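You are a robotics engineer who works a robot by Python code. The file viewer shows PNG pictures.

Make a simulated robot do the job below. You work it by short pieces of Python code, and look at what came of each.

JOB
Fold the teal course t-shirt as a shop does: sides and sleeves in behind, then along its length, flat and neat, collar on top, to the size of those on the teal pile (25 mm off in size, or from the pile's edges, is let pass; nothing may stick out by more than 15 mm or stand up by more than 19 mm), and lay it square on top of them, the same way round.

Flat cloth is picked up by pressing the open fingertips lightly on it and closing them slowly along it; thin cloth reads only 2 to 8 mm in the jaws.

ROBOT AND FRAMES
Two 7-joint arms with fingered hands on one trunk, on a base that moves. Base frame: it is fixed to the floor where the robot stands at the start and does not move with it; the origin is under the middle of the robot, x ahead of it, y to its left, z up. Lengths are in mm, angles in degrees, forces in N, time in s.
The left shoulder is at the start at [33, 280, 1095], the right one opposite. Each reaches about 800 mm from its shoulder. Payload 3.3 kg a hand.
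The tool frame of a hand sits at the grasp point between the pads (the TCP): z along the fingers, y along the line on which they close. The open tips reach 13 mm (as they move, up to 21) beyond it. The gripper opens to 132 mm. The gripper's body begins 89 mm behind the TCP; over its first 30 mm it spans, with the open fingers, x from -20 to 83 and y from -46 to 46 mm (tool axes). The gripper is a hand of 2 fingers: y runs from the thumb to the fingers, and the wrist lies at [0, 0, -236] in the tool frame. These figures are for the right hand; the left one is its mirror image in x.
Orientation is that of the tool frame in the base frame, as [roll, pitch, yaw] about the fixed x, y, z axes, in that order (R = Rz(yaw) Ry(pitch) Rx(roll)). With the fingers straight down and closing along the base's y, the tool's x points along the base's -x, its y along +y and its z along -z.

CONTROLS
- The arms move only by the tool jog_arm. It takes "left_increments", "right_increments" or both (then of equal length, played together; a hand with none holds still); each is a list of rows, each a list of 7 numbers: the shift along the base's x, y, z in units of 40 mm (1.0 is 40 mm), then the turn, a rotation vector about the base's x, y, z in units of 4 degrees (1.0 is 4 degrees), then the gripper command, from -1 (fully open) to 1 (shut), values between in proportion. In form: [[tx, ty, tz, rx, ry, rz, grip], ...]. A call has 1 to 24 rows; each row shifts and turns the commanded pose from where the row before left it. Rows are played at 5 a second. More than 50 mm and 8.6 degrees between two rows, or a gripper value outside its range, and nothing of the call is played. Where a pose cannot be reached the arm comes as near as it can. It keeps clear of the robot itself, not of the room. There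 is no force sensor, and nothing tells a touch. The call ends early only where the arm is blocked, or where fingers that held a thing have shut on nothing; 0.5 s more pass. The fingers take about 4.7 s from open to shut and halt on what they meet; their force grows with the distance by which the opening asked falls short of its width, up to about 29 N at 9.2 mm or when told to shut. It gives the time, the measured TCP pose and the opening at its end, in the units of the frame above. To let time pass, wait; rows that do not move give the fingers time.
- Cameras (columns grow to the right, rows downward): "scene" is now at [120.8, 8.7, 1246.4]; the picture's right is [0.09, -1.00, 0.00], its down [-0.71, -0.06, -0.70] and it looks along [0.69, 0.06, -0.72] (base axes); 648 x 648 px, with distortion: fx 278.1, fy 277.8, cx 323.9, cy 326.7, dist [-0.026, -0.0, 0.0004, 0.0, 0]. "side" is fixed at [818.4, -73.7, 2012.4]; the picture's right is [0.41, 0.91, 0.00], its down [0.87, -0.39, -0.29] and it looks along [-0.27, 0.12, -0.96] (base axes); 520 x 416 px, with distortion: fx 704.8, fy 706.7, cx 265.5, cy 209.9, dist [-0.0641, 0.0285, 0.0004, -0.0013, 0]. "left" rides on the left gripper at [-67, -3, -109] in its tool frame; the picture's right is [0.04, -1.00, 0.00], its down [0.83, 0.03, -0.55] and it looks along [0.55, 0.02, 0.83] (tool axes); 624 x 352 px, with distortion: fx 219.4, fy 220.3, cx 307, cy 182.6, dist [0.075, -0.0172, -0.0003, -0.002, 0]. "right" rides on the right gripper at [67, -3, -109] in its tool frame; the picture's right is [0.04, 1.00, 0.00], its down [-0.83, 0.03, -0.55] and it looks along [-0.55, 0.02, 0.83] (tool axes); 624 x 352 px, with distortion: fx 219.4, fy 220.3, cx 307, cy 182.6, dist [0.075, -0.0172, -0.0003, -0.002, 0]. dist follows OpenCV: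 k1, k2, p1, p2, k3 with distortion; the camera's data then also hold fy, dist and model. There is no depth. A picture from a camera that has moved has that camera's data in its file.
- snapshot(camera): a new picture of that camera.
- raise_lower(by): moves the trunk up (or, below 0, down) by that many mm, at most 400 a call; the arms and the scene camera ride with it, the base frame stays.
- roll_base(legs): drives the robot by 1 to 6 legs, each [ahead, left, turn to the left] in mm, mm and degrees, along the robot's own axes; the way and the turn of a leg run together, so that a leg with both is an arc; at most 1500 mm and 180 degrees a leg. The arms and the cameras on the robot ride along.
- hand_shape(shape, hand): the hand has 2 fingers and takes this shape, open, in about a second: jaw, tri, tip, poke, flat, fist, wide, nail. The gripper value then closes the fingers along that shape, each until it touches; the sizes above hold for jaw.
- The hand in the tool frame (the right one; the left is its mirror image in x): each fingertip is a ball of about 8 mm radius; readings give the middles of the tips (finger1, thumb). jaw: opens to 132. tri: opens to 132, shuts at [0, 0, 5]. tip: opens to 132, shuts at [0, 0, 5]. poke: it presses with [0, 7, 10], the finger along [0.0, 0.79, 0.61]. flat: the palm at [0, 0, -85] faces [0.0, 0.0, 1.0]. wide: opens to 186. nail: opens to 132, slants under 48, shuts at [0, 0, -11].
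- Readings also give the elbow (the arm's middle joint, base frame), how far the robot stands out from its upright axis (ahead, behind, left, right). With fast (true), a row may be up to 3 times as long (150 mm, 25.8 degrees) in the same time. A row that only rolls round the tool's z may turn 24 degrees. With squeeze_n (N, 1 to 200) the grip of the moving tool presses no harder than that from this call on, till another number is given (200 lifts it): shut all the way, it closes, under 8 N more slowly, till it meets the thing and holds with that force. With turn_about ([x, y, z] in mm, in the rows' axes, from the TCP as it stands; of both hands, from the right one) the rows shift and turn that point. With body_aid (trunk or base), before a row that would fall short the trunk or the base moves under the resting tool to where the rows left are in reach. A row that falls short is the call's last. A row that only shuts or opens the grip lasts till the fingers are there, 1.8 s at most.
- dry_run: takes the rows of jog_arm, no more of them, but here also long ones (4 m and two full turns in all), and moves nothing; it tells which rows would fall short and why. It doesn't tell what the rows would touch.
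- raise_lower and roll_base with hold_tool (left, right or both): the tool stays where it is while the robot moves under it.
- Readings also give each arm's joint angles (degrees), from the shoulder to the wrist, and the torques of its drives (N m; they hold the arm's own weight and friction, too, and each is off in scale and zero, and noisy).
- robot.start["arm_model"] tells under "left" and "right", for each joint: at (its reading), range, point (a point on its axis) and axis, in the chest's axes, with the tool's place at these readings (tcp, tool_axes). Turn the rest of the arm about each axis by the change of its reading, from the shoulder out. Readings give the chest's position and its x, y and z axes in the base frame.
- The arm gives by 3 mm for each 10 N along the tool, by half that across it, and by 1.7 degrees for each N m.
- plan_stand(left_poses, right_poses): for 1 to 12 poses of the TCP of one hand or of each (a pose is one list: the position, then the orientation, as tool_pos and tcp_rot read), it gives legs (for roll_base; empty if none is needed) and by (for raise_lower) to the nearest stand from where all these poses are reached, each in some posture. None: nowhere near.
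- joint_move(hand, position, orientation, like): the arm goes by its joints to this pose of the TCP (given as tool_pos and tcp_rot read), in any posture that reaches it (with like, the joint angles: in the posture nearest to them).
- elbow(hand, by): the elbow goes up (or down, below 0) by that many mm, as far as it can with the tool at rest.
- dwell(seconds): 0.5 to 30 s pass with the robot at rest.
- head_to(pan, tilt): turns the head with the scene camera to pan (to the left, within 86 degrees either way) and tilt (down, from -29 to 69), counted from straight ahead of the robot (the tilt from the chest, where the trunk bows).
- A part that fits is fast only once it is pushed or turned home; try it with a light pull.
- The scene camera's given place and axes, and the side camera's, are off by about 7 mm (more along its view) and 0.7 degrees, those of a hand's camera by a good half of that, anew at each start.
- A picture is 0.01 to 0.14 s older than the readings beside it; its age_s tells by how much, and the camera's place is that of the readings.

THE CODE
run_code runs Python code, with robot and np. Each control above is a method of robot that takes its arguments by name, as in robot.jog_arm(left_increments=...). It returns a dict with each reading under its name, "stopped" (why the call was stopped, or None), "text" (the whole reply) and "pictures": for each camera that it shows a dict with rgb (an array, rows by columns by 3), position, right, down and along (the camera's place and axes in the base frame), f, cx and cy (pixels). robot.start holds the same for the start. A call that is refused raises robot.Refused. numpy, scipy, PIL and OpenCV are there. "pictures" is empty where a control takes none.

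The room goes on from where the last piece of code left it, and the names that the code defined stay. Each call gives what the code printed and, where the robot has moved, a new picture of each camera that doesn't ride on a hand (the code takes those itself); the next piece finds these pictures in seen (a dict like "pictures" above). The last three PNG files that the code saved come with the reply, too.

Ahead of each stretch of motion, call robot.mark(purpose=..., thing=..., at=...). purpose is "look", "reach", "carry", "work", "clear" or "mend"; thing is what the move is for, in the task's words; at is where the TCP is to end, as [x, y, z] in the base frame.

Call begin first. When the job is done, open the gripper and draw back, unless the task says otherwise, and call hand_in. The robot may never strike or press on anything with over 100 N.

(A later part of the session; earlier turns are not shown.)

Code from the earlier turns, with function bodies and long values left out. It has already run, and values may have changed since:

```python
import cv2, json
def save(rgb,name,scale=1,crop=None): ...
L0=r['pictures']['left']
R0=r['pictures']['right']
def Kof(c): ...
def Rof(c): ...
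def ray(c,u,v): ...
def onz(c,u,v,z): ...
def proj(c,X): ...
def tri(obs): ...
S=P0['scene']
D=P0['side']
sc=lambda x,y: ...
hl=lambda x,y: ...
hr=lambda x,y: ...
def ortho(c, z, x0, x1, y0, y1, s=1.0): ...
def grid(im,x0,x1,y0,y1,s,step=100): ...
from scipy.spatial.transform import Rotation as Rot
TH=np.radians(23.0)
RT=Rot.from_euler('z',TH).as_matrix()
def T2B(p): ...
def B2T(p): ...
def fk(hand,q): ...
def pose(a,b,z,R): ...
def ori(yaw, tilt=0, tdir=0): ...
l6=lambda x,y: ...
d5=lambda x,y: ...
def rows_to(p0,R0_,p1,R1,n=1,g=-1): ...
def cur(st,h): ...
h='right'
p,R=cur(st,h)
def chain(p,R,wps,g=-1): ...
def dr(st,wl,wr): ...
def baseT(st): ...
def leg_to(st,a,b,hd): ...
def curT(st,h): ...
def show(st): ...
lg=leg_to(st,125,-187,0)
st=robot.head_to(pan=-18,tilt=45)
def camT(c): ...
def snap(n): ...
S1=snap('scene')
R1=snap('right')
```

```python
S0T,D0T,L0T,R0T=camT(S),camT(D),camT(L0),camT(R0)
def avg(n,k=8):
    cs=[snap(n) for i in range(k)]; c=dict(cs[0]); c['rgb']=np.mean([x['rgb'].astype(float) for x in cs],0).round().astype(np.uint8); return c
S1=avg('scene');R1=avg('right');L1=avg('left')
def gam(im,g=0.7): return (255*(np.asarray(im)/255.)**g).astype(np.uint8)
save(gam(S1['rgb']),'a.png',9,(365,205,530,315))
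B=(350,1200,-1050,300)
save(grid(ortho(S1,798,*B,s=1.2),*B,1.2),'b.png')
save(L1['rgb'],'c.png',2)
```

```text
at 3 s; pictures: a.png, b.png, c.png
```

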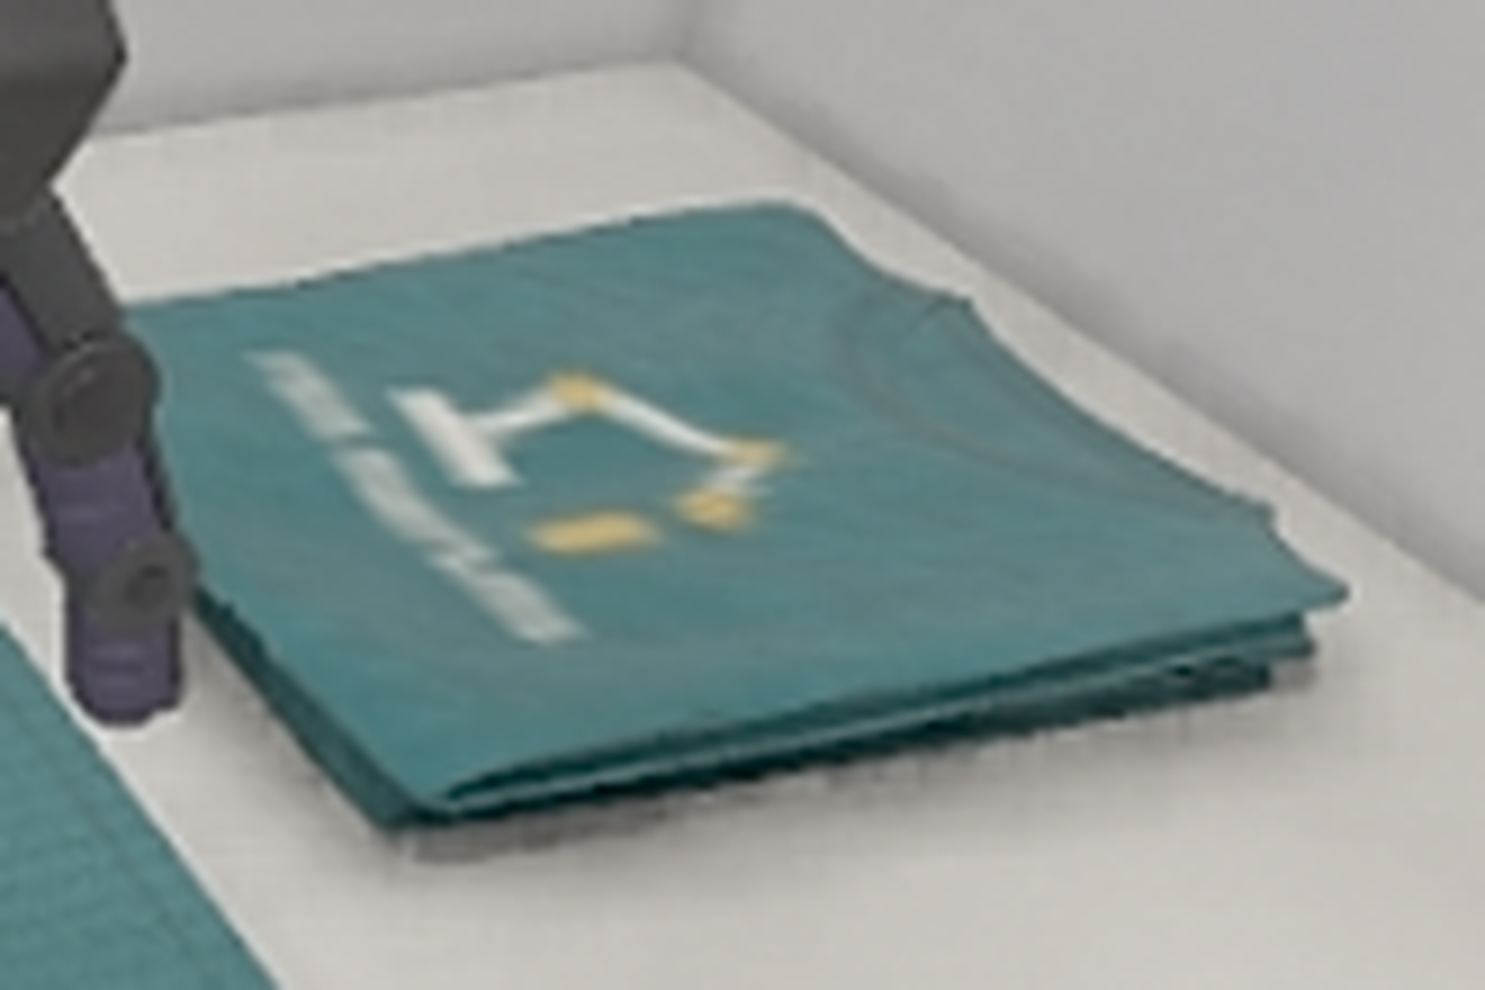

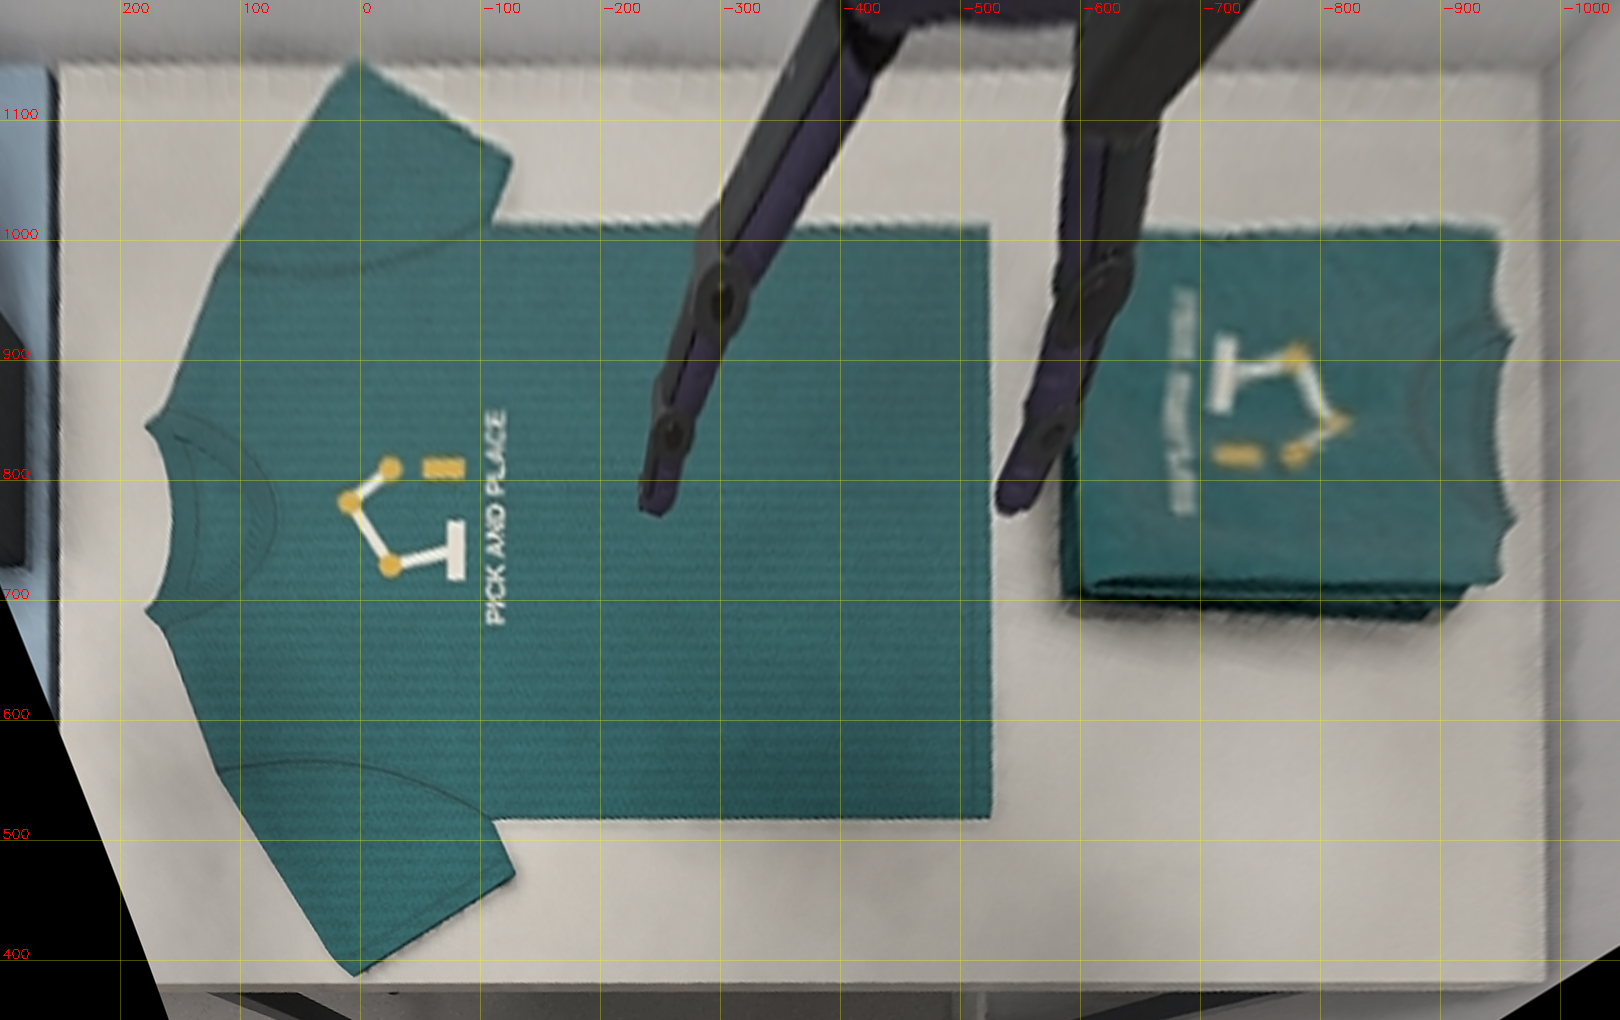

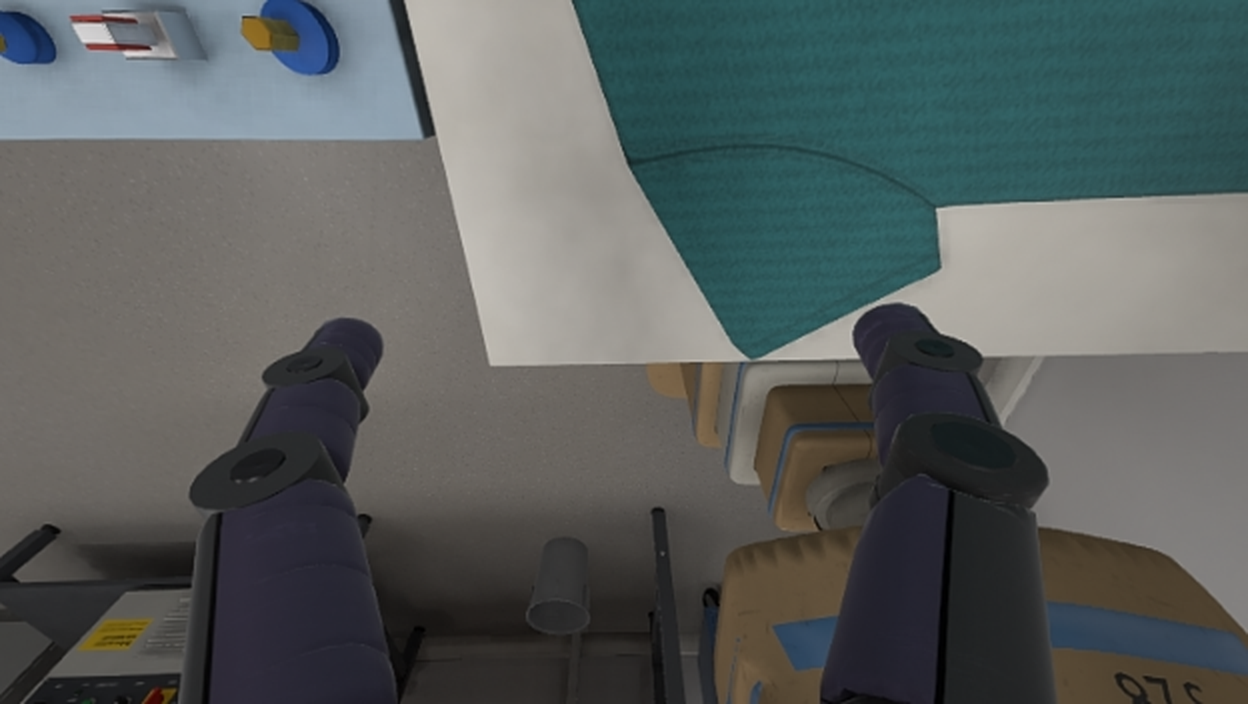

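```python
from scipy.optimize import least_squares
from scipy import ndimage as ndi
def yellow(c):
    im=c['rgb'].astype(float); w=np.clip(im[...,0]-im[...,2]-15,0,None)*(im[...,1]>im[...,2]+15)
    lab,n=ndi.label(w>8); out=[]
    for i in range(1,n+1):
        m=lab==i
        if 3<=m.sum()<600:
            yy,xx=ndi.center_of_mass(w*ndi.binary_dilation(m)); out.append((xx,yy,m.sum()))
    return out
for n,c in (('S0',S0T),('S1',S1),('R1',R1),('D',D0T)):
    for u,v,k in yellow(c):
        p=onz(c,u,v,800)
        if 600<p[0]<1000 and -900<p[1]<100: print(n,round(u,2),round(v,2),k,p)
save(gam(R1['rgb']),'a.png',8,(0,165,160,325))
save(gam(R0['rgb']),'b.png',10,(200,270,320,352))
```

```text
S0 258.68 267.77 45 [806.7 -68.9 800. ]
S0 242.91 270.64 23 [806.3 -24.7 800. ]
S0 231.93 278.36 29 [778.6   7.8 800. ]
S0 246.41 287.03 34 [727.8 -25.  800. ]
S1 428.84 248.17 19 [ 898.2 -776.   800. ]
S1 447.56 254.87 13 [ 845.6 -808.8  800. ]
S1 443.91 260.74 21 [ 820.3 -777.7  800. ]
S1 430.47 263.68 36 [ 818.4 -729.6  800. ]
S1 194.86 312.21 75 [807.1 -69.9 800. ]
S1 175.35 316.26 40 [806.6 -25.5 800. ]
S1 159.58 327.22 52 [778.8   7.3 800. ]
S1 173.64 339.78 57 [727.6 -25.8 800. ]
R1 63.85 232.08 76 [ 825.2 -790.   800. ]
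R1 90.12 231.88 127 [ 823.3 -739.8  800. ]
R1 407.35 236.12 102 [809.5 -69.3 800. ]
R1 53.2 241.19 48 [ 853.3 -824.7  800. ]
R1 84.2 257.96 63 [ 907.5 -789.8  800. ]
D 402.58 273.17 100 [726.2 -35.8 800. ]
D 437.55 279.36 108 [778.6  -2.3 800. ]
D 437.68 304.17 106 [806.3 -36.2 800. ]
D 421.54 323.04 210 [806.4 -80.6 800. ]
at 3 s; pictures: a.png, b.png
```

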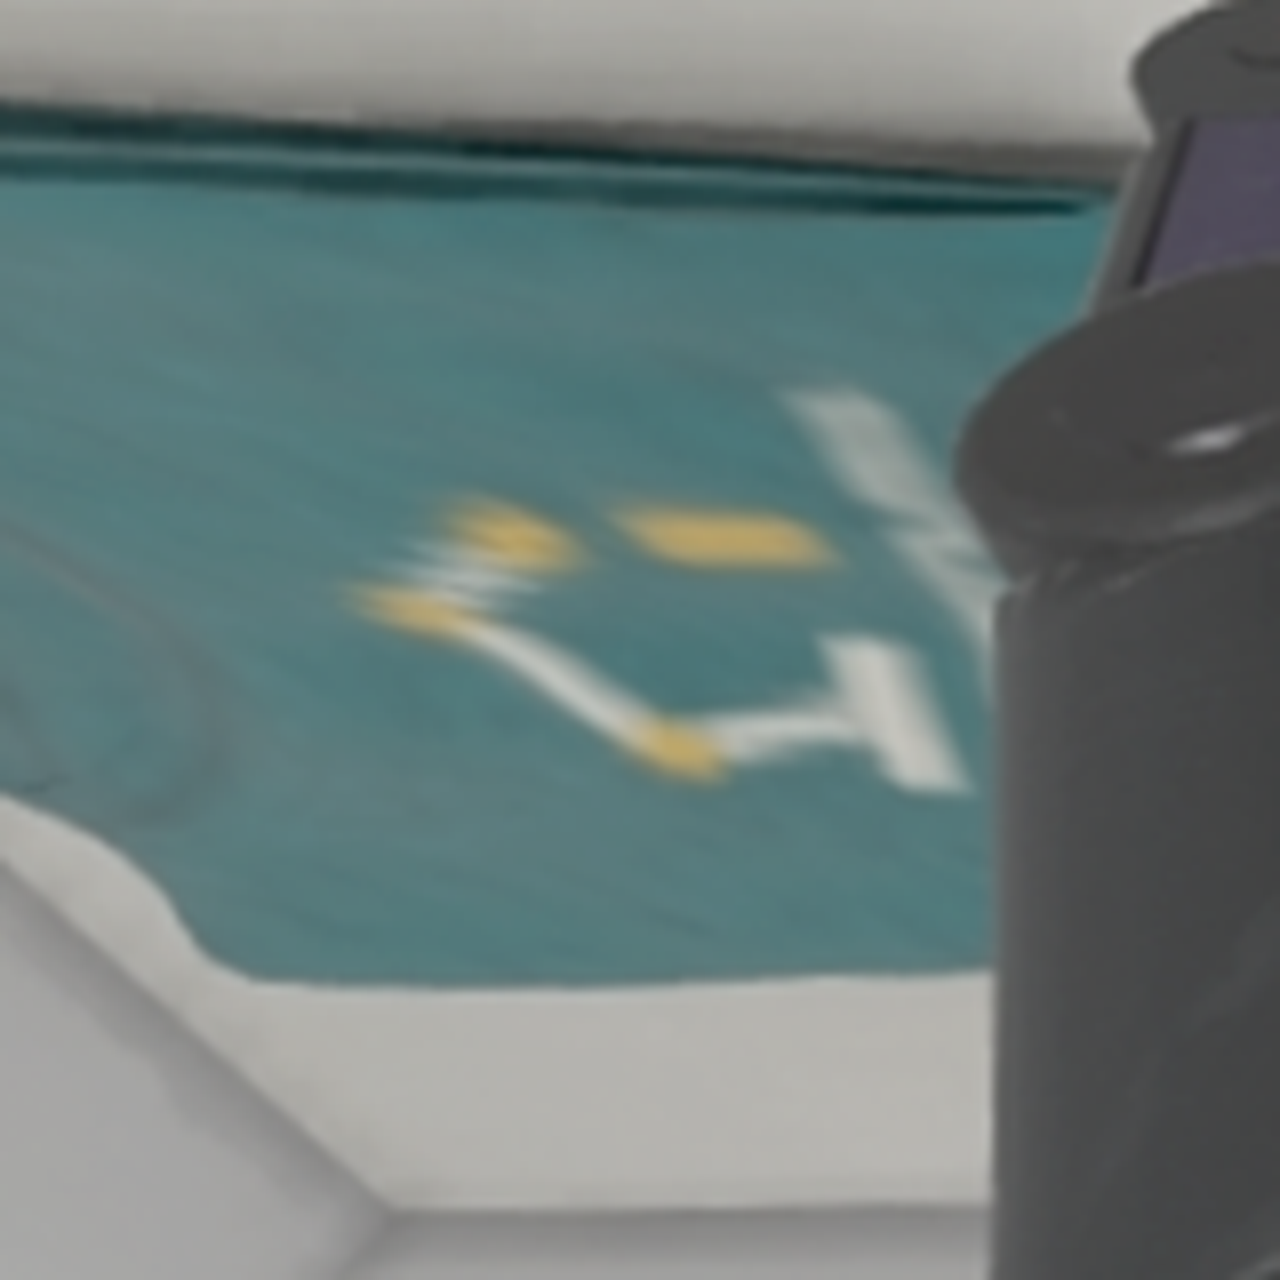

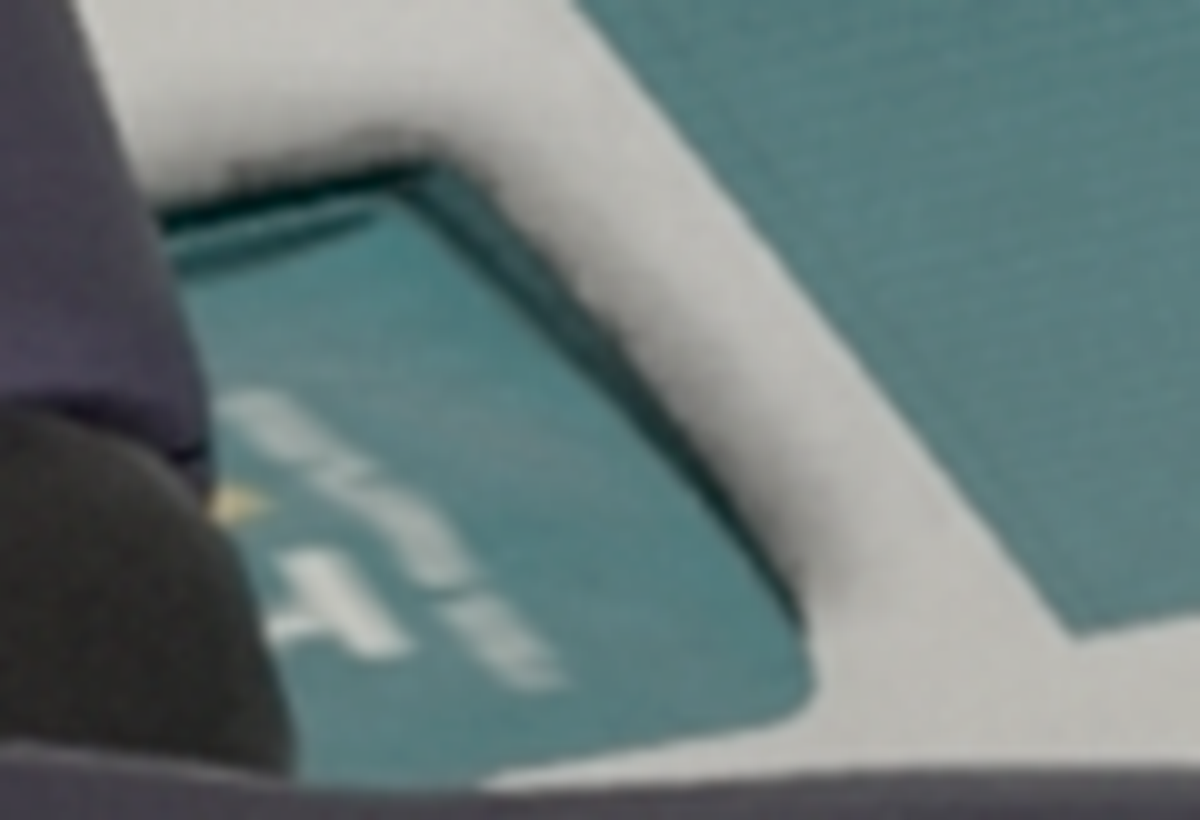

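```python
h2=lambda x,y:((x+.5)/2-.5,(y+.5)/2-.5)
s3=lambda x,y:(90+(x+.5)/3-.5,170+(y+.5)/3-.5)
d25=lambda x,y:((x+.5)/2.5-.5,(y+.5)/2.5-.5)
V={'S0':(S0T,'scene'),'S1':(S1,'scene'),'R0':(R0T,'right'),'R1':(R1,'right'),'L0':(L0T,'left'),'L1':(L1,'left'),'D':(D0T,'side')}
OBS={
'c_box':{'S0':(258.68,267.77),'S1':(194.86,312.21),'R1':(407.35,236.12),'D':(421.54,323.04)},
'c_1':{'S0':(242.91,270.64),'S1':(175.35,316.26),'D':(437.68,304.17)},
'c_2':{'S0':(231.93,278.36),'S1':(159.58,327.22),'D':(437.55,279.36)},
'c_3':{'S0':(246.41,287.03),'S1':(173.64,339.78),'D':(402.58,273.17)},
'c_hemn':{'S0':s3(1103,387),'R0':h2(456,463),'D':d25(282,1008),'S1':h2(854,714),'R1':h2(296,166)},
'c_hemf':{'S0':s3(852,143),'R0':(200+1078/10-.5,270+640/10-.5),'S1':h2(685,488)},
'c_pit':{'S0':s3(624,501),'D':d25(706,567),'S1':h2(441,831),'R1':h2(879,192),'L1':h2(936,208)},
'c_sh':{'S0':s3(296,538),'L0':h2(594,105),'R0':h2(1163,294),'D':d25(958,386),'S1':h2(160,865),'R1':h2(1165,249),'L1':h2(630,165)},
'c_col':{'S0':s3(219,431),'R0':h2(1203,397),'D':d25(1148,448),'S1':h2(129,756),'R1':h2(1126,392)},
'c_colf':{'S0':s3(232,322),'R0':h2(1161,502),'S1':h2(169,650),'R1':h2(1030,504)},
'f_slv':{'S0':s3(667,542),'L0':h2(1017,46),'R0':h2(826,308),'D':d25(641,544),'S1':h2(466,873),'R1':h2(875,118),'L1':h2(941,268)},
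't_nl':{'S0':s3(35,832),'L0':h2(549,366),'D':d25(897,128),'L1':h2(490,365)},
't_nr':{'S0':s3(1634,383),'S1':h2(1286,704)},
't_fr':{'S1':(365+672/9-.5,205+60/9-.5),'R1':(395/8-.5,165+1212/8-.5)},
'p_3':{'S1':(428.84,248.17),'R1':(84.2,257.96)},
'p_2':{'S1':(447.56,254.87),'R1':(53.2,241.19)},
'p_1':{'S1':(443.91,260.74),'R1':(63.85,232.08)},
'p_box':{'S1':(430.47,263.68),'R1':(90.12,231.88)},
}
CN=['scene','right','left','side']
def corr(c,e):
    c=dict(c);R=Rof(c); c['position']=np.array(c['position'])+R.T@e[:3]
    R2=Rot.from_rotvec(np.radians(e[3:])).as_matrix().T@R
    c['right'],c['down'],c['along']=R2; return c
def bundle():
    names=list(OBS);X0=[tri([(V[k][0],*uv) for k,uv in OBS[n].items()])[0] for n in names]
    sig={'scene':[4,4,6,.45,.45,.45],'side':[4,4,8,.45,.45,.45],'right':[2.3,2.3,3.5,.25,.25,.25],'left':[2.3,2.3,3.5,.25,.25,.25]}
    vn=list(V)
    def res(x):
        E={n:x[6*i:6*i+6] for i,n in enumerate(CN)}; zt=x[24]; o=25
        EV={k:x[o+6*i:o+6*i+6] for i,k in enumerate(vn)}; o+=6*len(vn)
        C={k:corr(V[k][0],E[V[k][1]]+EV[k]) for k in V}
        r=[E[n]/sig[n] for n in CN]+[EV[k]/np.array([.8,.8,.8,.08,.08,.08]) for k in vn]
        for i,n in enumerate(names):
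            X=x[o+3*i:o+3*i+3]
            for k,uv in OBS[n].items(): r.append((proj(C[k],X)[0]-uv)/0.5)
            if n[0]=='c': r.append([(X[2]-zt-2)/0.7])
            if n[0]=='t': r.append([(X[2]-zt)/0.5])
        return np.concatenate(r)
    x0=np.concatenate([np.zeros(24),[798],np.zeros(6*len(vn)),np.ravel(X0)])
    s=least_squares(res,x0,loss='soft_l1',x_scale='jac',max_nfev=40)
    cov=np.linalg.inv(s.jac.T@s.jac)
    E={n:s.x[6*i:6*i+6] for i,n in enumerate(CN)}
    o=25+6*len(vn)
    print('zt',s.x[24],'+-',cov[24,24]**.5,'rms',np.sqrt(np.mean(s.fun**2)))
    for n in CN: print(n,[round(float(v),2) for v in E[n]])
    PT={n:s.x[o+3*i:o+3*i+3] for i,n in enumerate(names)}
    for n in PT: print(n,PT[n])
    return E,s.x[24],PT
E,ZT,PT=bundle()
```

```text
zt 799.2544270570095 +- 3.2368726886638153 rms 0.5786111423053365
scene [-5.13, -3.58, -1.37, 0.02, 0.52, 0.18]
right [-2.09, 0.94, -1.31, 0.16, -0.06, 0.67]
left [0.23, -0.47, 7.47, -0.04, -0.04, -0.73]
side [1.82, -0.76, 5.89, 0.0, 0.33, -0.25]
c_box [811.3 -72.5 801.4]
c_1 [811.1 -28.1 801.4]
c_2 [783.3   5.2 801.4]
c_3 [731.5 -27.9 801.6]
c_hemn [ 520.1 -525.7  801.1]
c_hemf [1012.  -528.8  801.3]
c_pit [ 520.5 -110.7  801.2]
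c_sh [559.9 116.8 801.1]
c_col [693.5 175.7 801.2]
c_colf [848.1 175.1 801.1]
f_slv [ 474.8 -130.3  801.9]
t_nl [388.8 250.9 799.1]
t_nr [ 380.7 -992.5  799.3]
t_fr [1144.8 -995.9  799.3]
p_3 [ 849.1 -737.5  837.6]
p_2 [ 802.2 -769.7  836.4]
p_1 [ 780.  -741.7  834.7]
p_box [ 779.3 -697.4  834.3]
at 3 s; pictures: none, as the robot has not moved
```

```python
from scipy.interpolate import PchipInterpolator, CubicSpline
from scipy.spatial.transform import Slerp
def snap(n): return corr(camT(robot.snapshot(camera=n)['pictures'][n]),E[n])
G=lambda w: float(np.clip(1-w/66.,-1,1))
GR={'left':-1.,'right':-1.}
CMD={}
def sync(hs=('left','right')):
    for h in hs: CMD[h]=curT(st,h)
def plan(W,n,ease=True,grip=None):
    # W: {hand:[(pos,R),...]} in the table frame; same number of points for both hands
    P={h:np.array([CMD[h][0]]+[w[0] for w in W[h]],float) for h in W}
    Q={h:Rot.from_matrix([CMD[h][1]]+[w[1] for w in W[h]]) for h in W}
    d=np.max([np.maximum(np.linalg.norm(np.diff(P[h],axis=0),axis=1),5*np.degrees((Q[h][1:]*Q[h][:-1].inv()).magnitude())) for h in W],0)+1e-3
    k=np.r_[0,np.cumsum(d)]/d.sum()
    if ease and n>=5:
        m=max(2,min(4,n//4)); v=np.minimum(1,np.minimum(np.arange(1,n+1),np.arange(n,0,-1))/(m+.5))
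    else: v=np.ones(n)
    t=np.clip(np.r_[0,np.cumsum(v)]/v.sum(),0,1); k[-1]=1
    out={};path={}
    for h in W:
        p=PchipInterpolator(k,P[h])(t); q=Slerp(k,Q[h])(t)
        dp=np.diff(p,axis=0)@RT.T/40; dq=(q[1:]*q[:-1].inv()).as_rotvec(degrees=True)@RT.T/4
        g=GR[h] if grip is None or h not in grip else grip[h]
        g=np.full(n,g) if np.isscalar(g) else np.array(g)
        out[h]=np.c_[dp,dq,g]; path[h]=(p,q)
    return out,path
def check(rows):
    n=len(next(iter(rows.values())))
    mx={h:(round(np.linalg.norm(r[:,:3],axis=1).max()*40,1),round(np.linalg.norm(r[:,3:6],axis=1).max()*4,1)) for h,r in rows.items()}
    if n>24:
        k=int(np.ceil(n/24)); rr={}
        for h,r in rows.items():
            o=[]
            for i in range(0,n,k):
                q=Rot.identity()
                for x in r[i:i+k]: q=Rot.from_rotvec(x[3:6]*4,degrees=True)*q
                o.append(list(r[i:i+k,:3].sum(0))+list(q.as_rotvec(degrees=True)/4)+[r[i,6]])
            rr[h]=np.array(o)
        rows=rr
    t=robot.dry_run(**{h+'_increments':r.tolist() for h,r in rows.items()})['text']
    t=' | '.join(l[:330] for l in t.split('\n') if 'fingertips' not in l)
    return ('short' not in t),str(mx)+' '+t
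def go(W,n,ease=True,grip=None,force=False,dry=False,quiet=False,**kw):
    global st
    rows,path=plan(W,n,ease,grip); ok,t=check(rows)
    if dry or not ok or not quiet: print(t)
    if dry: return ok
    if not ok and not force: raise RuntimeError('not in reach')
    k=int(np.ceil(n/24)); m=int(np.ceil(n/k))
    for i in range(0,n,m):
        st=robot.jog_arm(**{h+'_increments':r[i:i+m].tolist() for h,r in rows.items()},**kw)
        for h in rows: GR[h]=float(rows[h][i:i+m][-1,6])
        if st['stopped']:
            show(st); sync(); raise RuntimeError('stopped: '+str(st['stopped']))
    for h in W: CMD[h]=(np.array(W[h][-1][0],float),W[h][-1][1])
    if not quiet: show(st)
def tips():
    for h in ('left','right'):
        p,R=curT(st,h); f=np.array(st[h+'_fingertips'])
        print(' ',h,'tool',f.tolist(),'T',(p+f@R.T).round(1).tolist(),'off cmd',p-CMD[h][0],'tq',st[h+'_joint torques'])
sync()
pl=np.array([630,122,850.]);pr=np.array([626,-508,850.])
robot.mark(purpose='reach',thing='teal t-shirt: near fold line at shoulder and hem',at=list(T2B([630,122,812])))
go({'left':[([615,122,930],ori(70)),(pl,ori(90))],'right':[([610,-480,930],ori(70)),(pr,ori(90))]},18,grip={'left':G(50),'right':G(50)})
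tips()
L2=snap('left');R2=snap('right');S2=snap('scene')
save(L2['rgb'],'a.png',2);save(R2['rgb'],'b.png',2)
```

```text
{'left': (np.float64(23.1), np.float64(6.2)), 'right': (np.float64(24.5), np.float64(6.2))} every row is in reach
stopped None clock 8.2 base T [ 124.3 -189.1    0. ] chest [ 144.5 -186.  1095.7] travel [-377.0, 384.0] pitch 3.8
  left [628.7 121.8 851.4] z [  -1.    0. -100.] y [-100.   -0.    1.] gap 50.0 q [ 116.9   21.2 -128.6   66.   -71.6   31.5  -47.5] elb [ 422.6  179.1 1190. ]
  right [ 625.4 -508.6  851.4] z [  -0.   -0. -100.] y [-100.    0.    0.] gap 50.2 q [ 119.1   22.8 -132.9   68.8  -67.9   33.1  -46.4] elb [ 417.5 -559.6 1197. ]
  left tool [[-0.1, 33.2, 4.6], [0.1, -33.8, 4.9]] T [[595.5, 122.0, 847.0], [662.5, 121.8, 846.3]] off cmd [-1.3 -0.2  1.4] tq [9.95, -2.72, 4.79, -1.74, 0.03, -0.01, 0.01]
  right tool [[-0.4, 32.7, 4.4], [0.6, -34.1, 5.2]] T [[592.7, -508.2, 847.1], [659.5, -509.2, 846.1]] off cmd [-0.6 -0.6  1.4] tq [15.08, -0.81, 3.06, -3.17, 0.03, 0.05, -0.09]
at 8 s; pictures: scene, side, a.png, b.png
```

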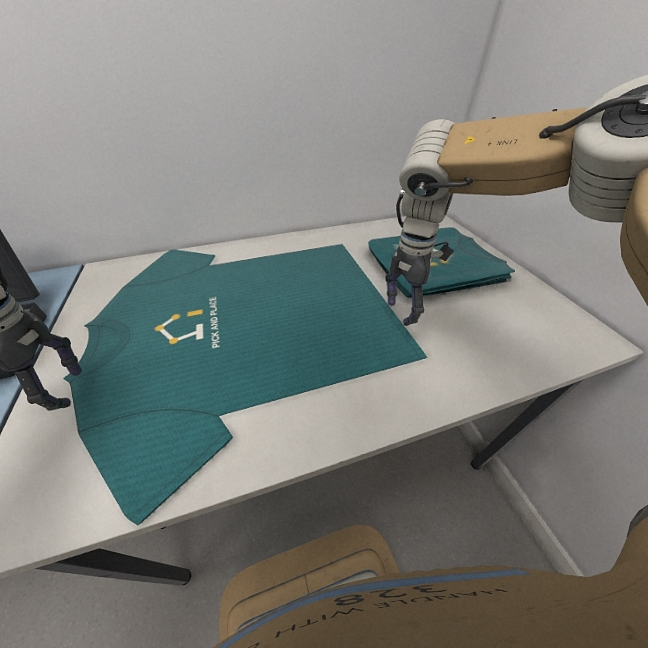

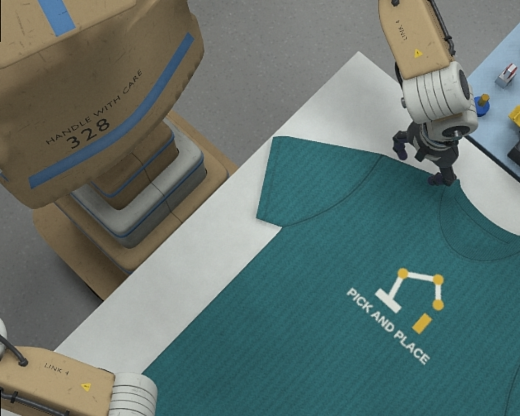

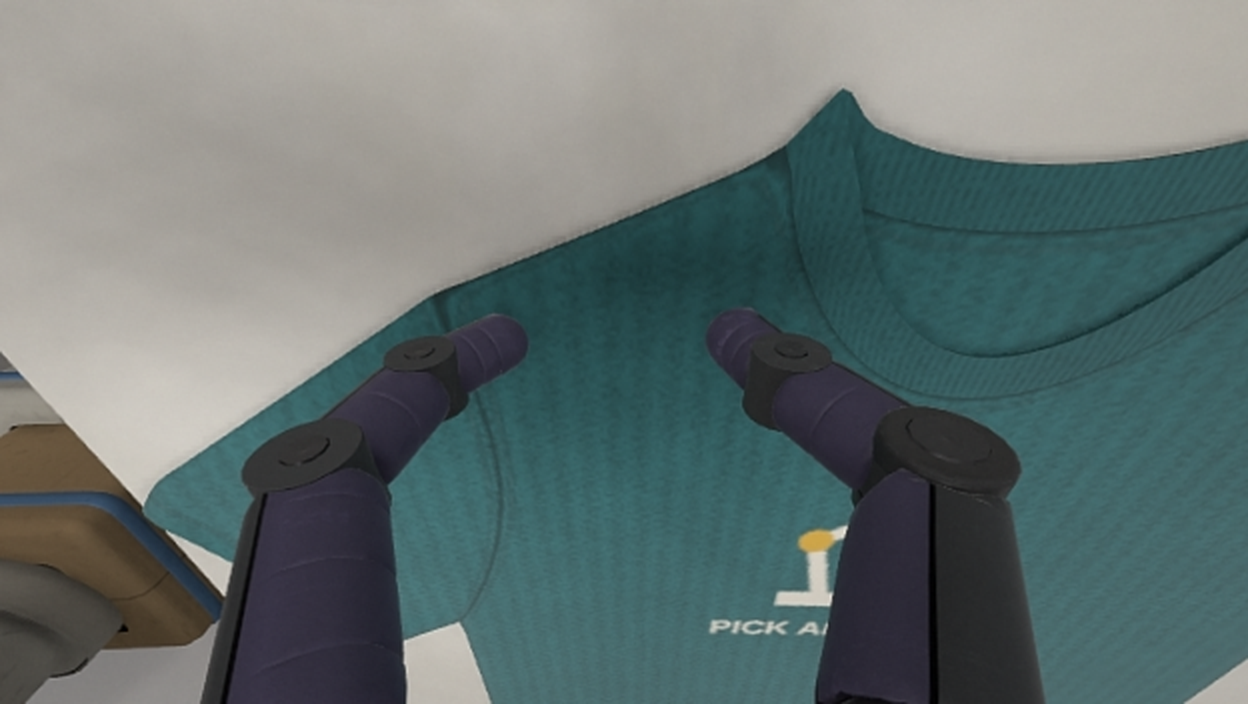

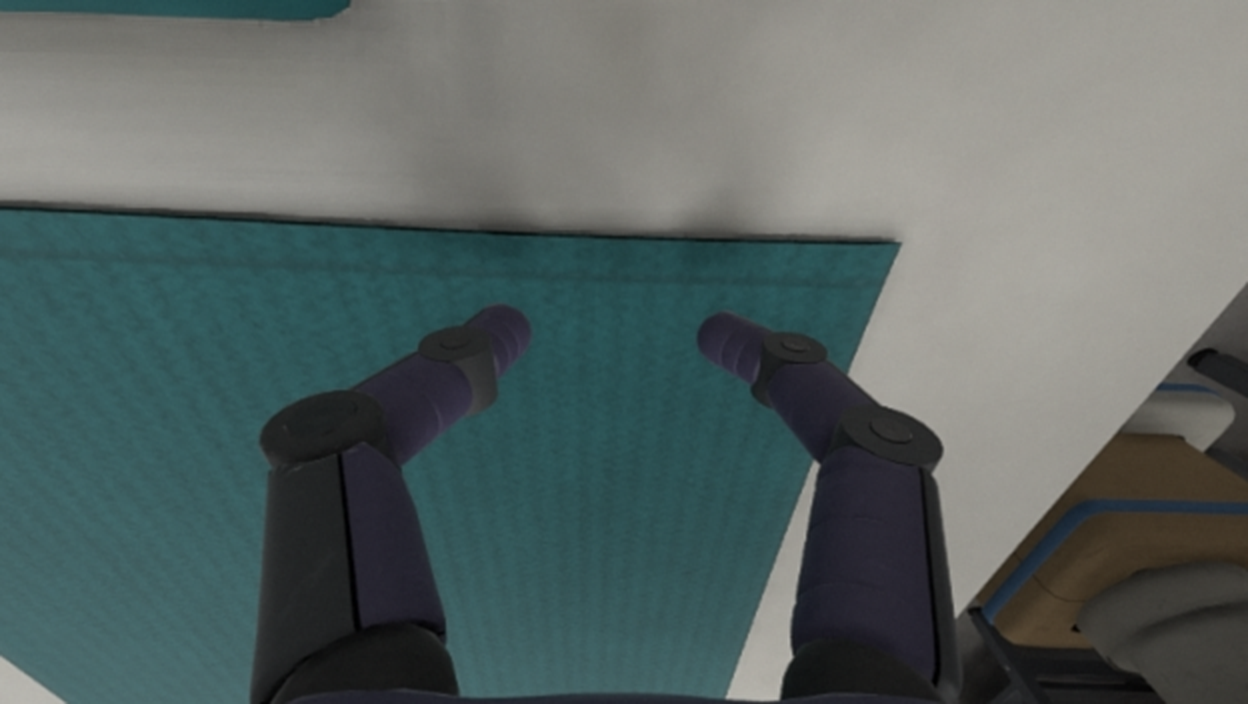

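```python
rawsnap=lambda n: camT(robot.snapshot(camera=n)['pictures'][n])
V['L2']=(rawsnap('left'),'left');V['R2']=(rawsnap('right'),'right')
OBS['c_sh']['L2']=h2(435,295);OBS['c_col']['L2']=h2(847,89);OBS['c_pit']['L2']=h2(460,622);OBS['c_3']['L2']=h2(815,541);OBS['c_hemn']['R2']=h2(901,243)
E,ZT,PT=bundle()
def mark(c,pts,scale=2,col=(255,0,0)):
    im=cv2.resize(np.ascontiguousarray(c['rgb']),None,fx=scale,fy=scale,interpolation=cv2.INTER_CUBIC)
    for u,v in proj(c,pts): cv2.circle(im,(int((u+.5)*scale),int((v+.5)*scale)),4,col,-1)
    return im
for h,n in (('left','a'),('right','b')):
    c=snap(h);p,R=curT(st,h); f=p+np.array(st[h+'_fingertips'])@R.T
    g=f.copy();g[:,2]=ZT+2
    save(mark(c,np.r_[f,g]),n+'.png')
```

```text
zt 799.3582211811821 +- 2.6468681130445804 rms 0.5893486098667104
scene [-5.69, -3.95, -0.41, 0.04, 0.41, 0.11]
right [-1.04, 1.91, -0.47, 0.15, 0.02, 0.58]
left [-0.46, -0.31, 8.41, 0.06, -0.0, -0.97]
side [1.88, -0.75, 7.43, 0.01, 0.39, -0.38]
c_box [811.9 -70.8 801.6]
c_1 [811.6 -26.4 801.5]
c_2 [783.8   6.8 801.6]
c_3 [731.2 -26.9 802.3]
c_hemn [ 522.  -524.2  801.1]
c_hemf [1013.6 -526.2  801.4]
c_pit [ 521.7 -109.4  801.2]
c_sh [560.4 118.  801.2]
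c_col [694.7 177.9 801. ]
c_colf [848.5 177.  801.3]
f_slv [ 476.1 -129.   801.5]
t_nl [389.1 251.3 799.3]
t_nr [ 383.5 -990.1  799.4]
t_fr [1146.9 -992.4  799.4]
p_3 [ 851.3 -735.4  837.5]
p_2 [ 804.4 -767.5  836.2]
p_1 [ 782.3 -739.7  834.5]
p_box [ 781.5 -695.5  834.1]
at 8 s; pictures: a.png, b.png
```

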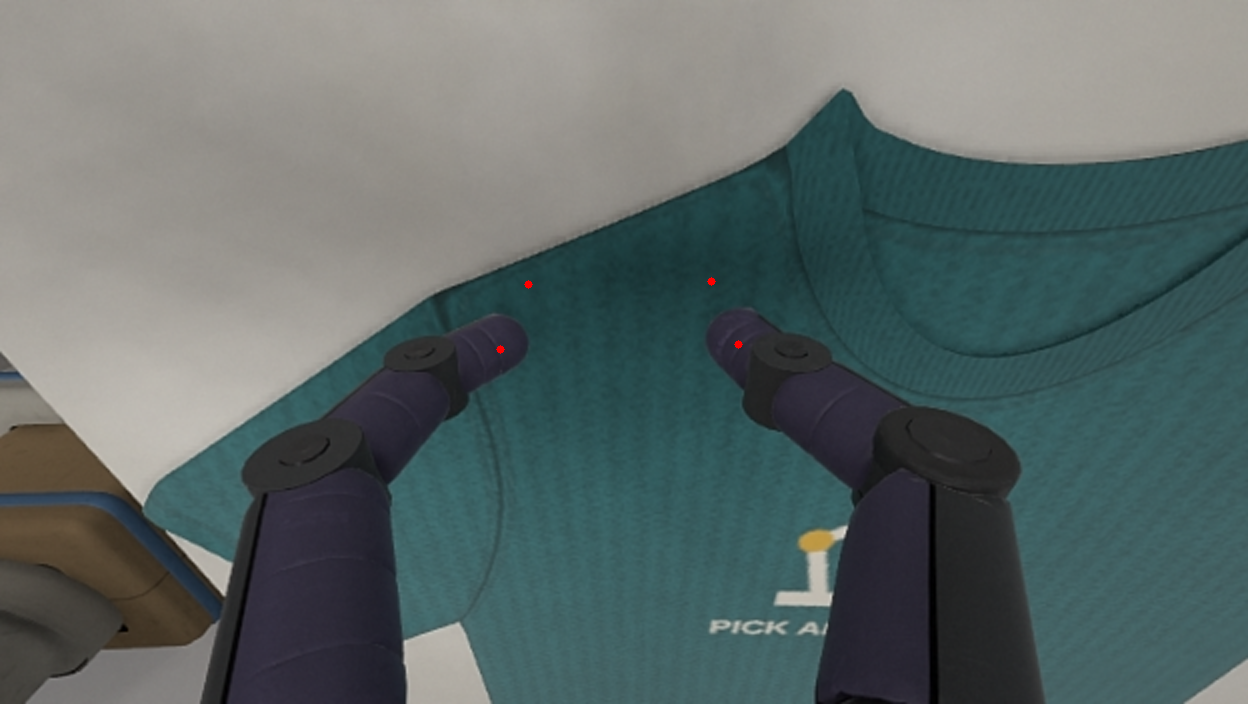

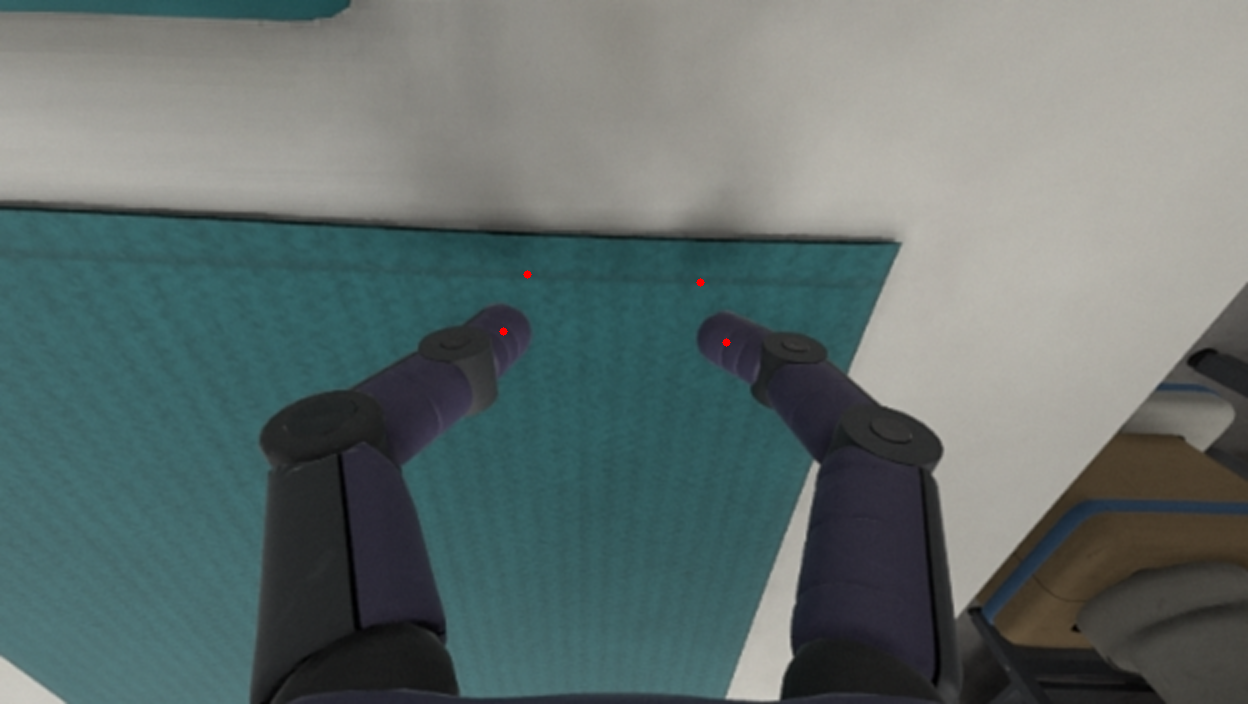

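```python
robot.mark(purpose='reach',thing='teal t-shirt: near fold line at shoulder and hem',at=list(T2B([633,121,811])))
go({'left':[([633.5,121,811],ori(90))],'right':[([629.5,-505,811],ori(90))]},7)
tips()
def hands(scale=1.3,name='a.png'):
    global L2,R2
    L2=snap('left');R2=snap('right'); save(gam(np.vstack([L2['rgb'],R2['rgb']]),.8),name,scale)
hands(2)
```

```text
{'left': (np.float64(7.3), np.float64(0.0)), 'right': (np.float64(7.3), np.float64(0.0))} every row is in reach
stopped None clock 9.9 base T [ 124.3 -189.1    0. ] chest [ 142.8 -186.  1096.1] travel [-377.0, 384.0] pitch 3.7
  left [632.4 120.4 815.4] z [  -0.    0. -100.] y [-100.   -0.    0.] gap 50.4 q [ 111.9   20.7 -128.6   64.2  -68.2   28.8  -46.7] elb [ 430.3  176.9 1167. ]
  right [ 628.2 -506.6  815.8] z [  -0.   -0. -100.] y [-100.    0.    0.] gap 51.1 q [ 112.5   23.2 -128.8   66.   -68.1   28.1  -47.7] elb [ 427.  -560.4 1169. ]
  left tool [[-0.1, 33.2, 4.6], [-0.4, -33.5, 5.3]] T [[599.2, 120.4, 810.9], [665.9, 120.8, 810.0]] off cmd [-1.1 -0.6  4.4] tq [7.39, -2.49, 3.66, -0.55, 0.43, 0.12, -0.05]
  right tool [[-0.4, 32.7, 4.4], [0.6, -34.1, 5.2]] T [[595.5, -506.2, 811.5], [662.3, -507.2, 810.5]] off cmd [-1.3 -1.6  4.8] tq [10.66, -0.85, 2.16, -1.36, 0.4, 0.27, -0.09]
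at 10 s; pictures: scene, side, a.png
```

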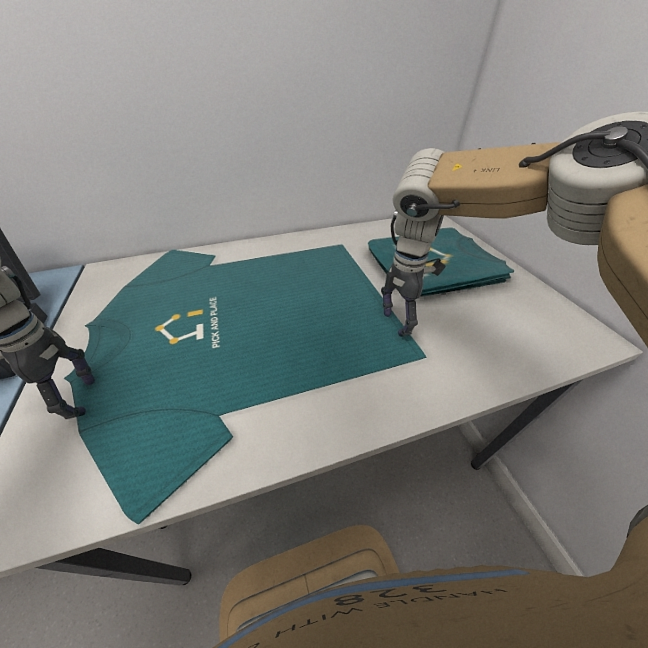

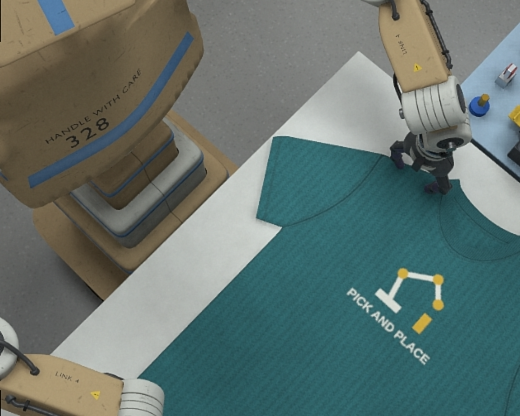

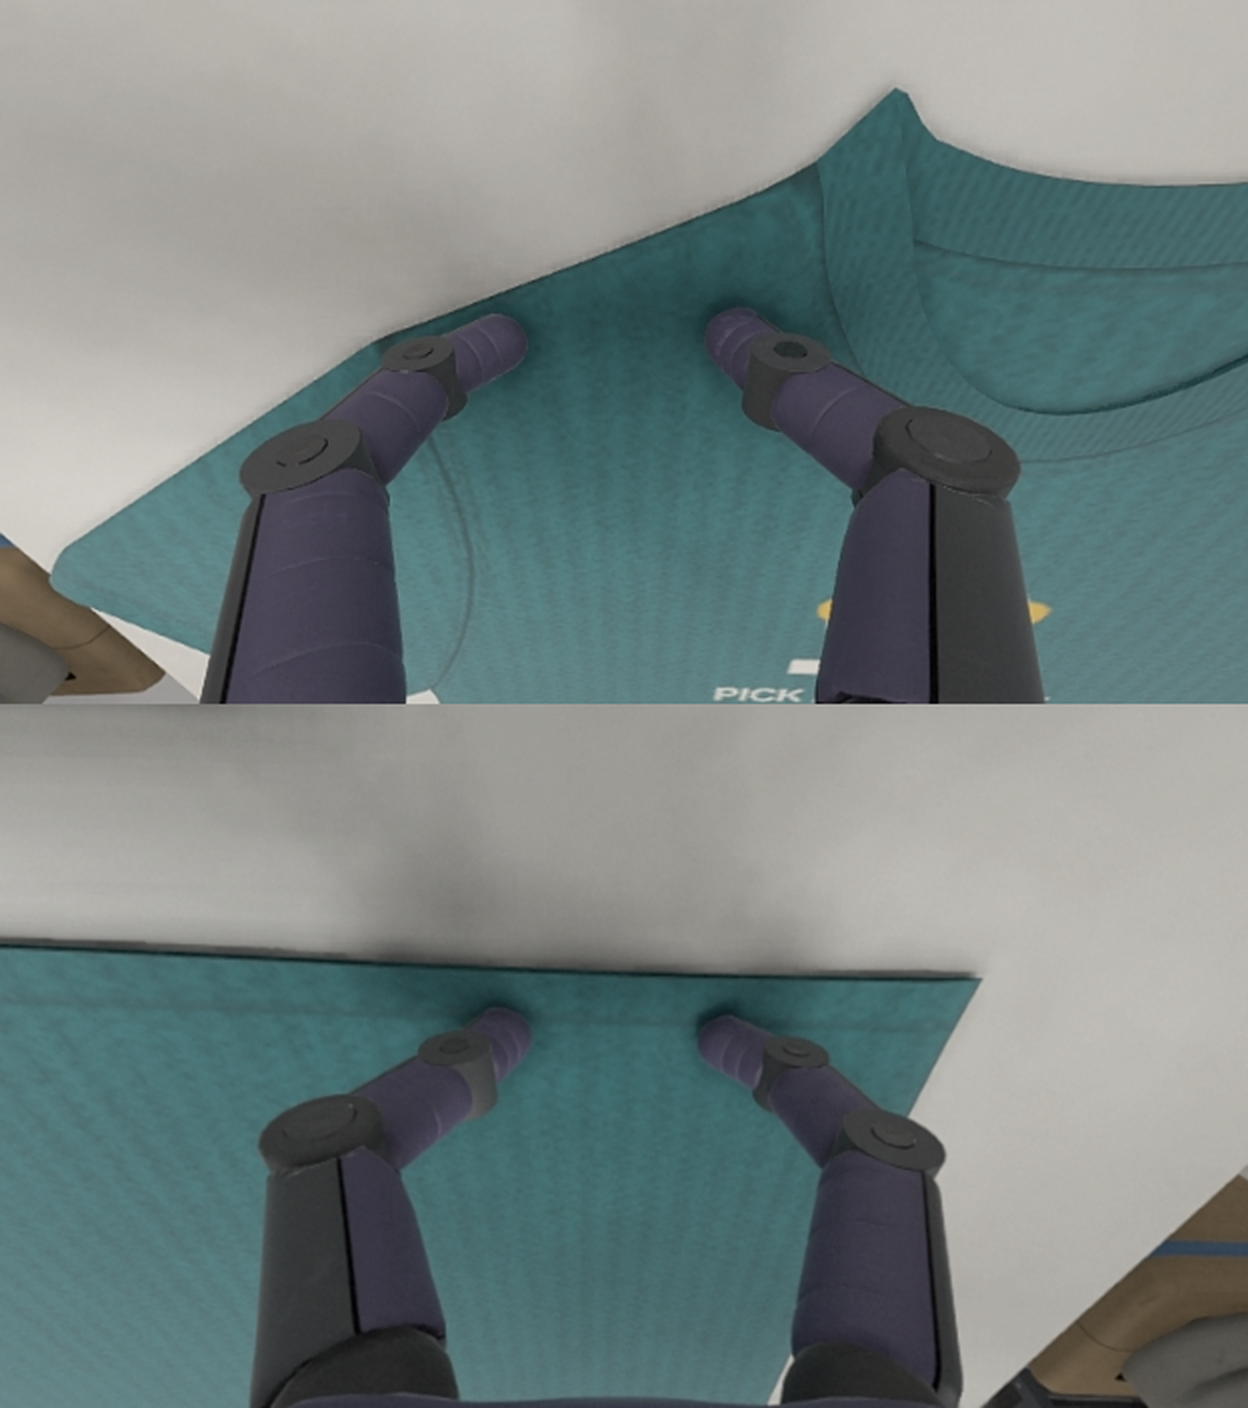

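```python
def grip(ws,hs=('left','right'),**kw):
    global st
    st=robot.jog_arm(**{h+'_increments':[[0,0,0,0,0,0,G(w)] for w in ws] for h in hs},**kw)
    for h in hs: GR[h]=G(ws[-1])
    show(st);tips()
grip([0,0])
hands(2)
```

```text
stopped None clock 13.5 base T [ 124.3 -189.1    0. ] chest [ 143.9 -185.8 1095.7] travel [-377.0, 384.0] pitch 3.8
  left [633.  120.1 813.2] z [  -0.    0. -100.] y [-100.   -0.    0.] gap 15.0 q [ 111.7   20.7 -128.6   64.2  -68.1   28.7  -46.6] elb [ 431.3  176.5 1166. ]
  right [ 629.4 -505.5  814.6] z [  -0.   -0. -100.] y [-100.    0.    0.] gap 7.8 q [ 112.4   23.1 -128.8   65.9  -68.    28.2  -47.7] elb [ 427.  -560.4 1168. ]
  left tool [[0.5, 8.7, 0.9], [0.0, -9.0, 2.1]] T [[624.3, 119.6, 812.3], [641.9, 120.2, 811.1]] off cmd [-0.5 -0.9  2.2] tq [9.15, -1.41, 3.81, -0.71, -0.19, -0.01, 0.01]
  right tool [[0.0, 16.0, 2.4], [-0.2, 0.1, 2.7]] T [[613.4, -505.5, 812.3], [629.3, -505.3, 811.9]] off cmd [-0.1 -0.5  3.6] tq [12.31, -0.12, 1.93, -1.75, -0.26, -0.04, -0.05]
at 14 s; pictures: scene, side, a.png
```

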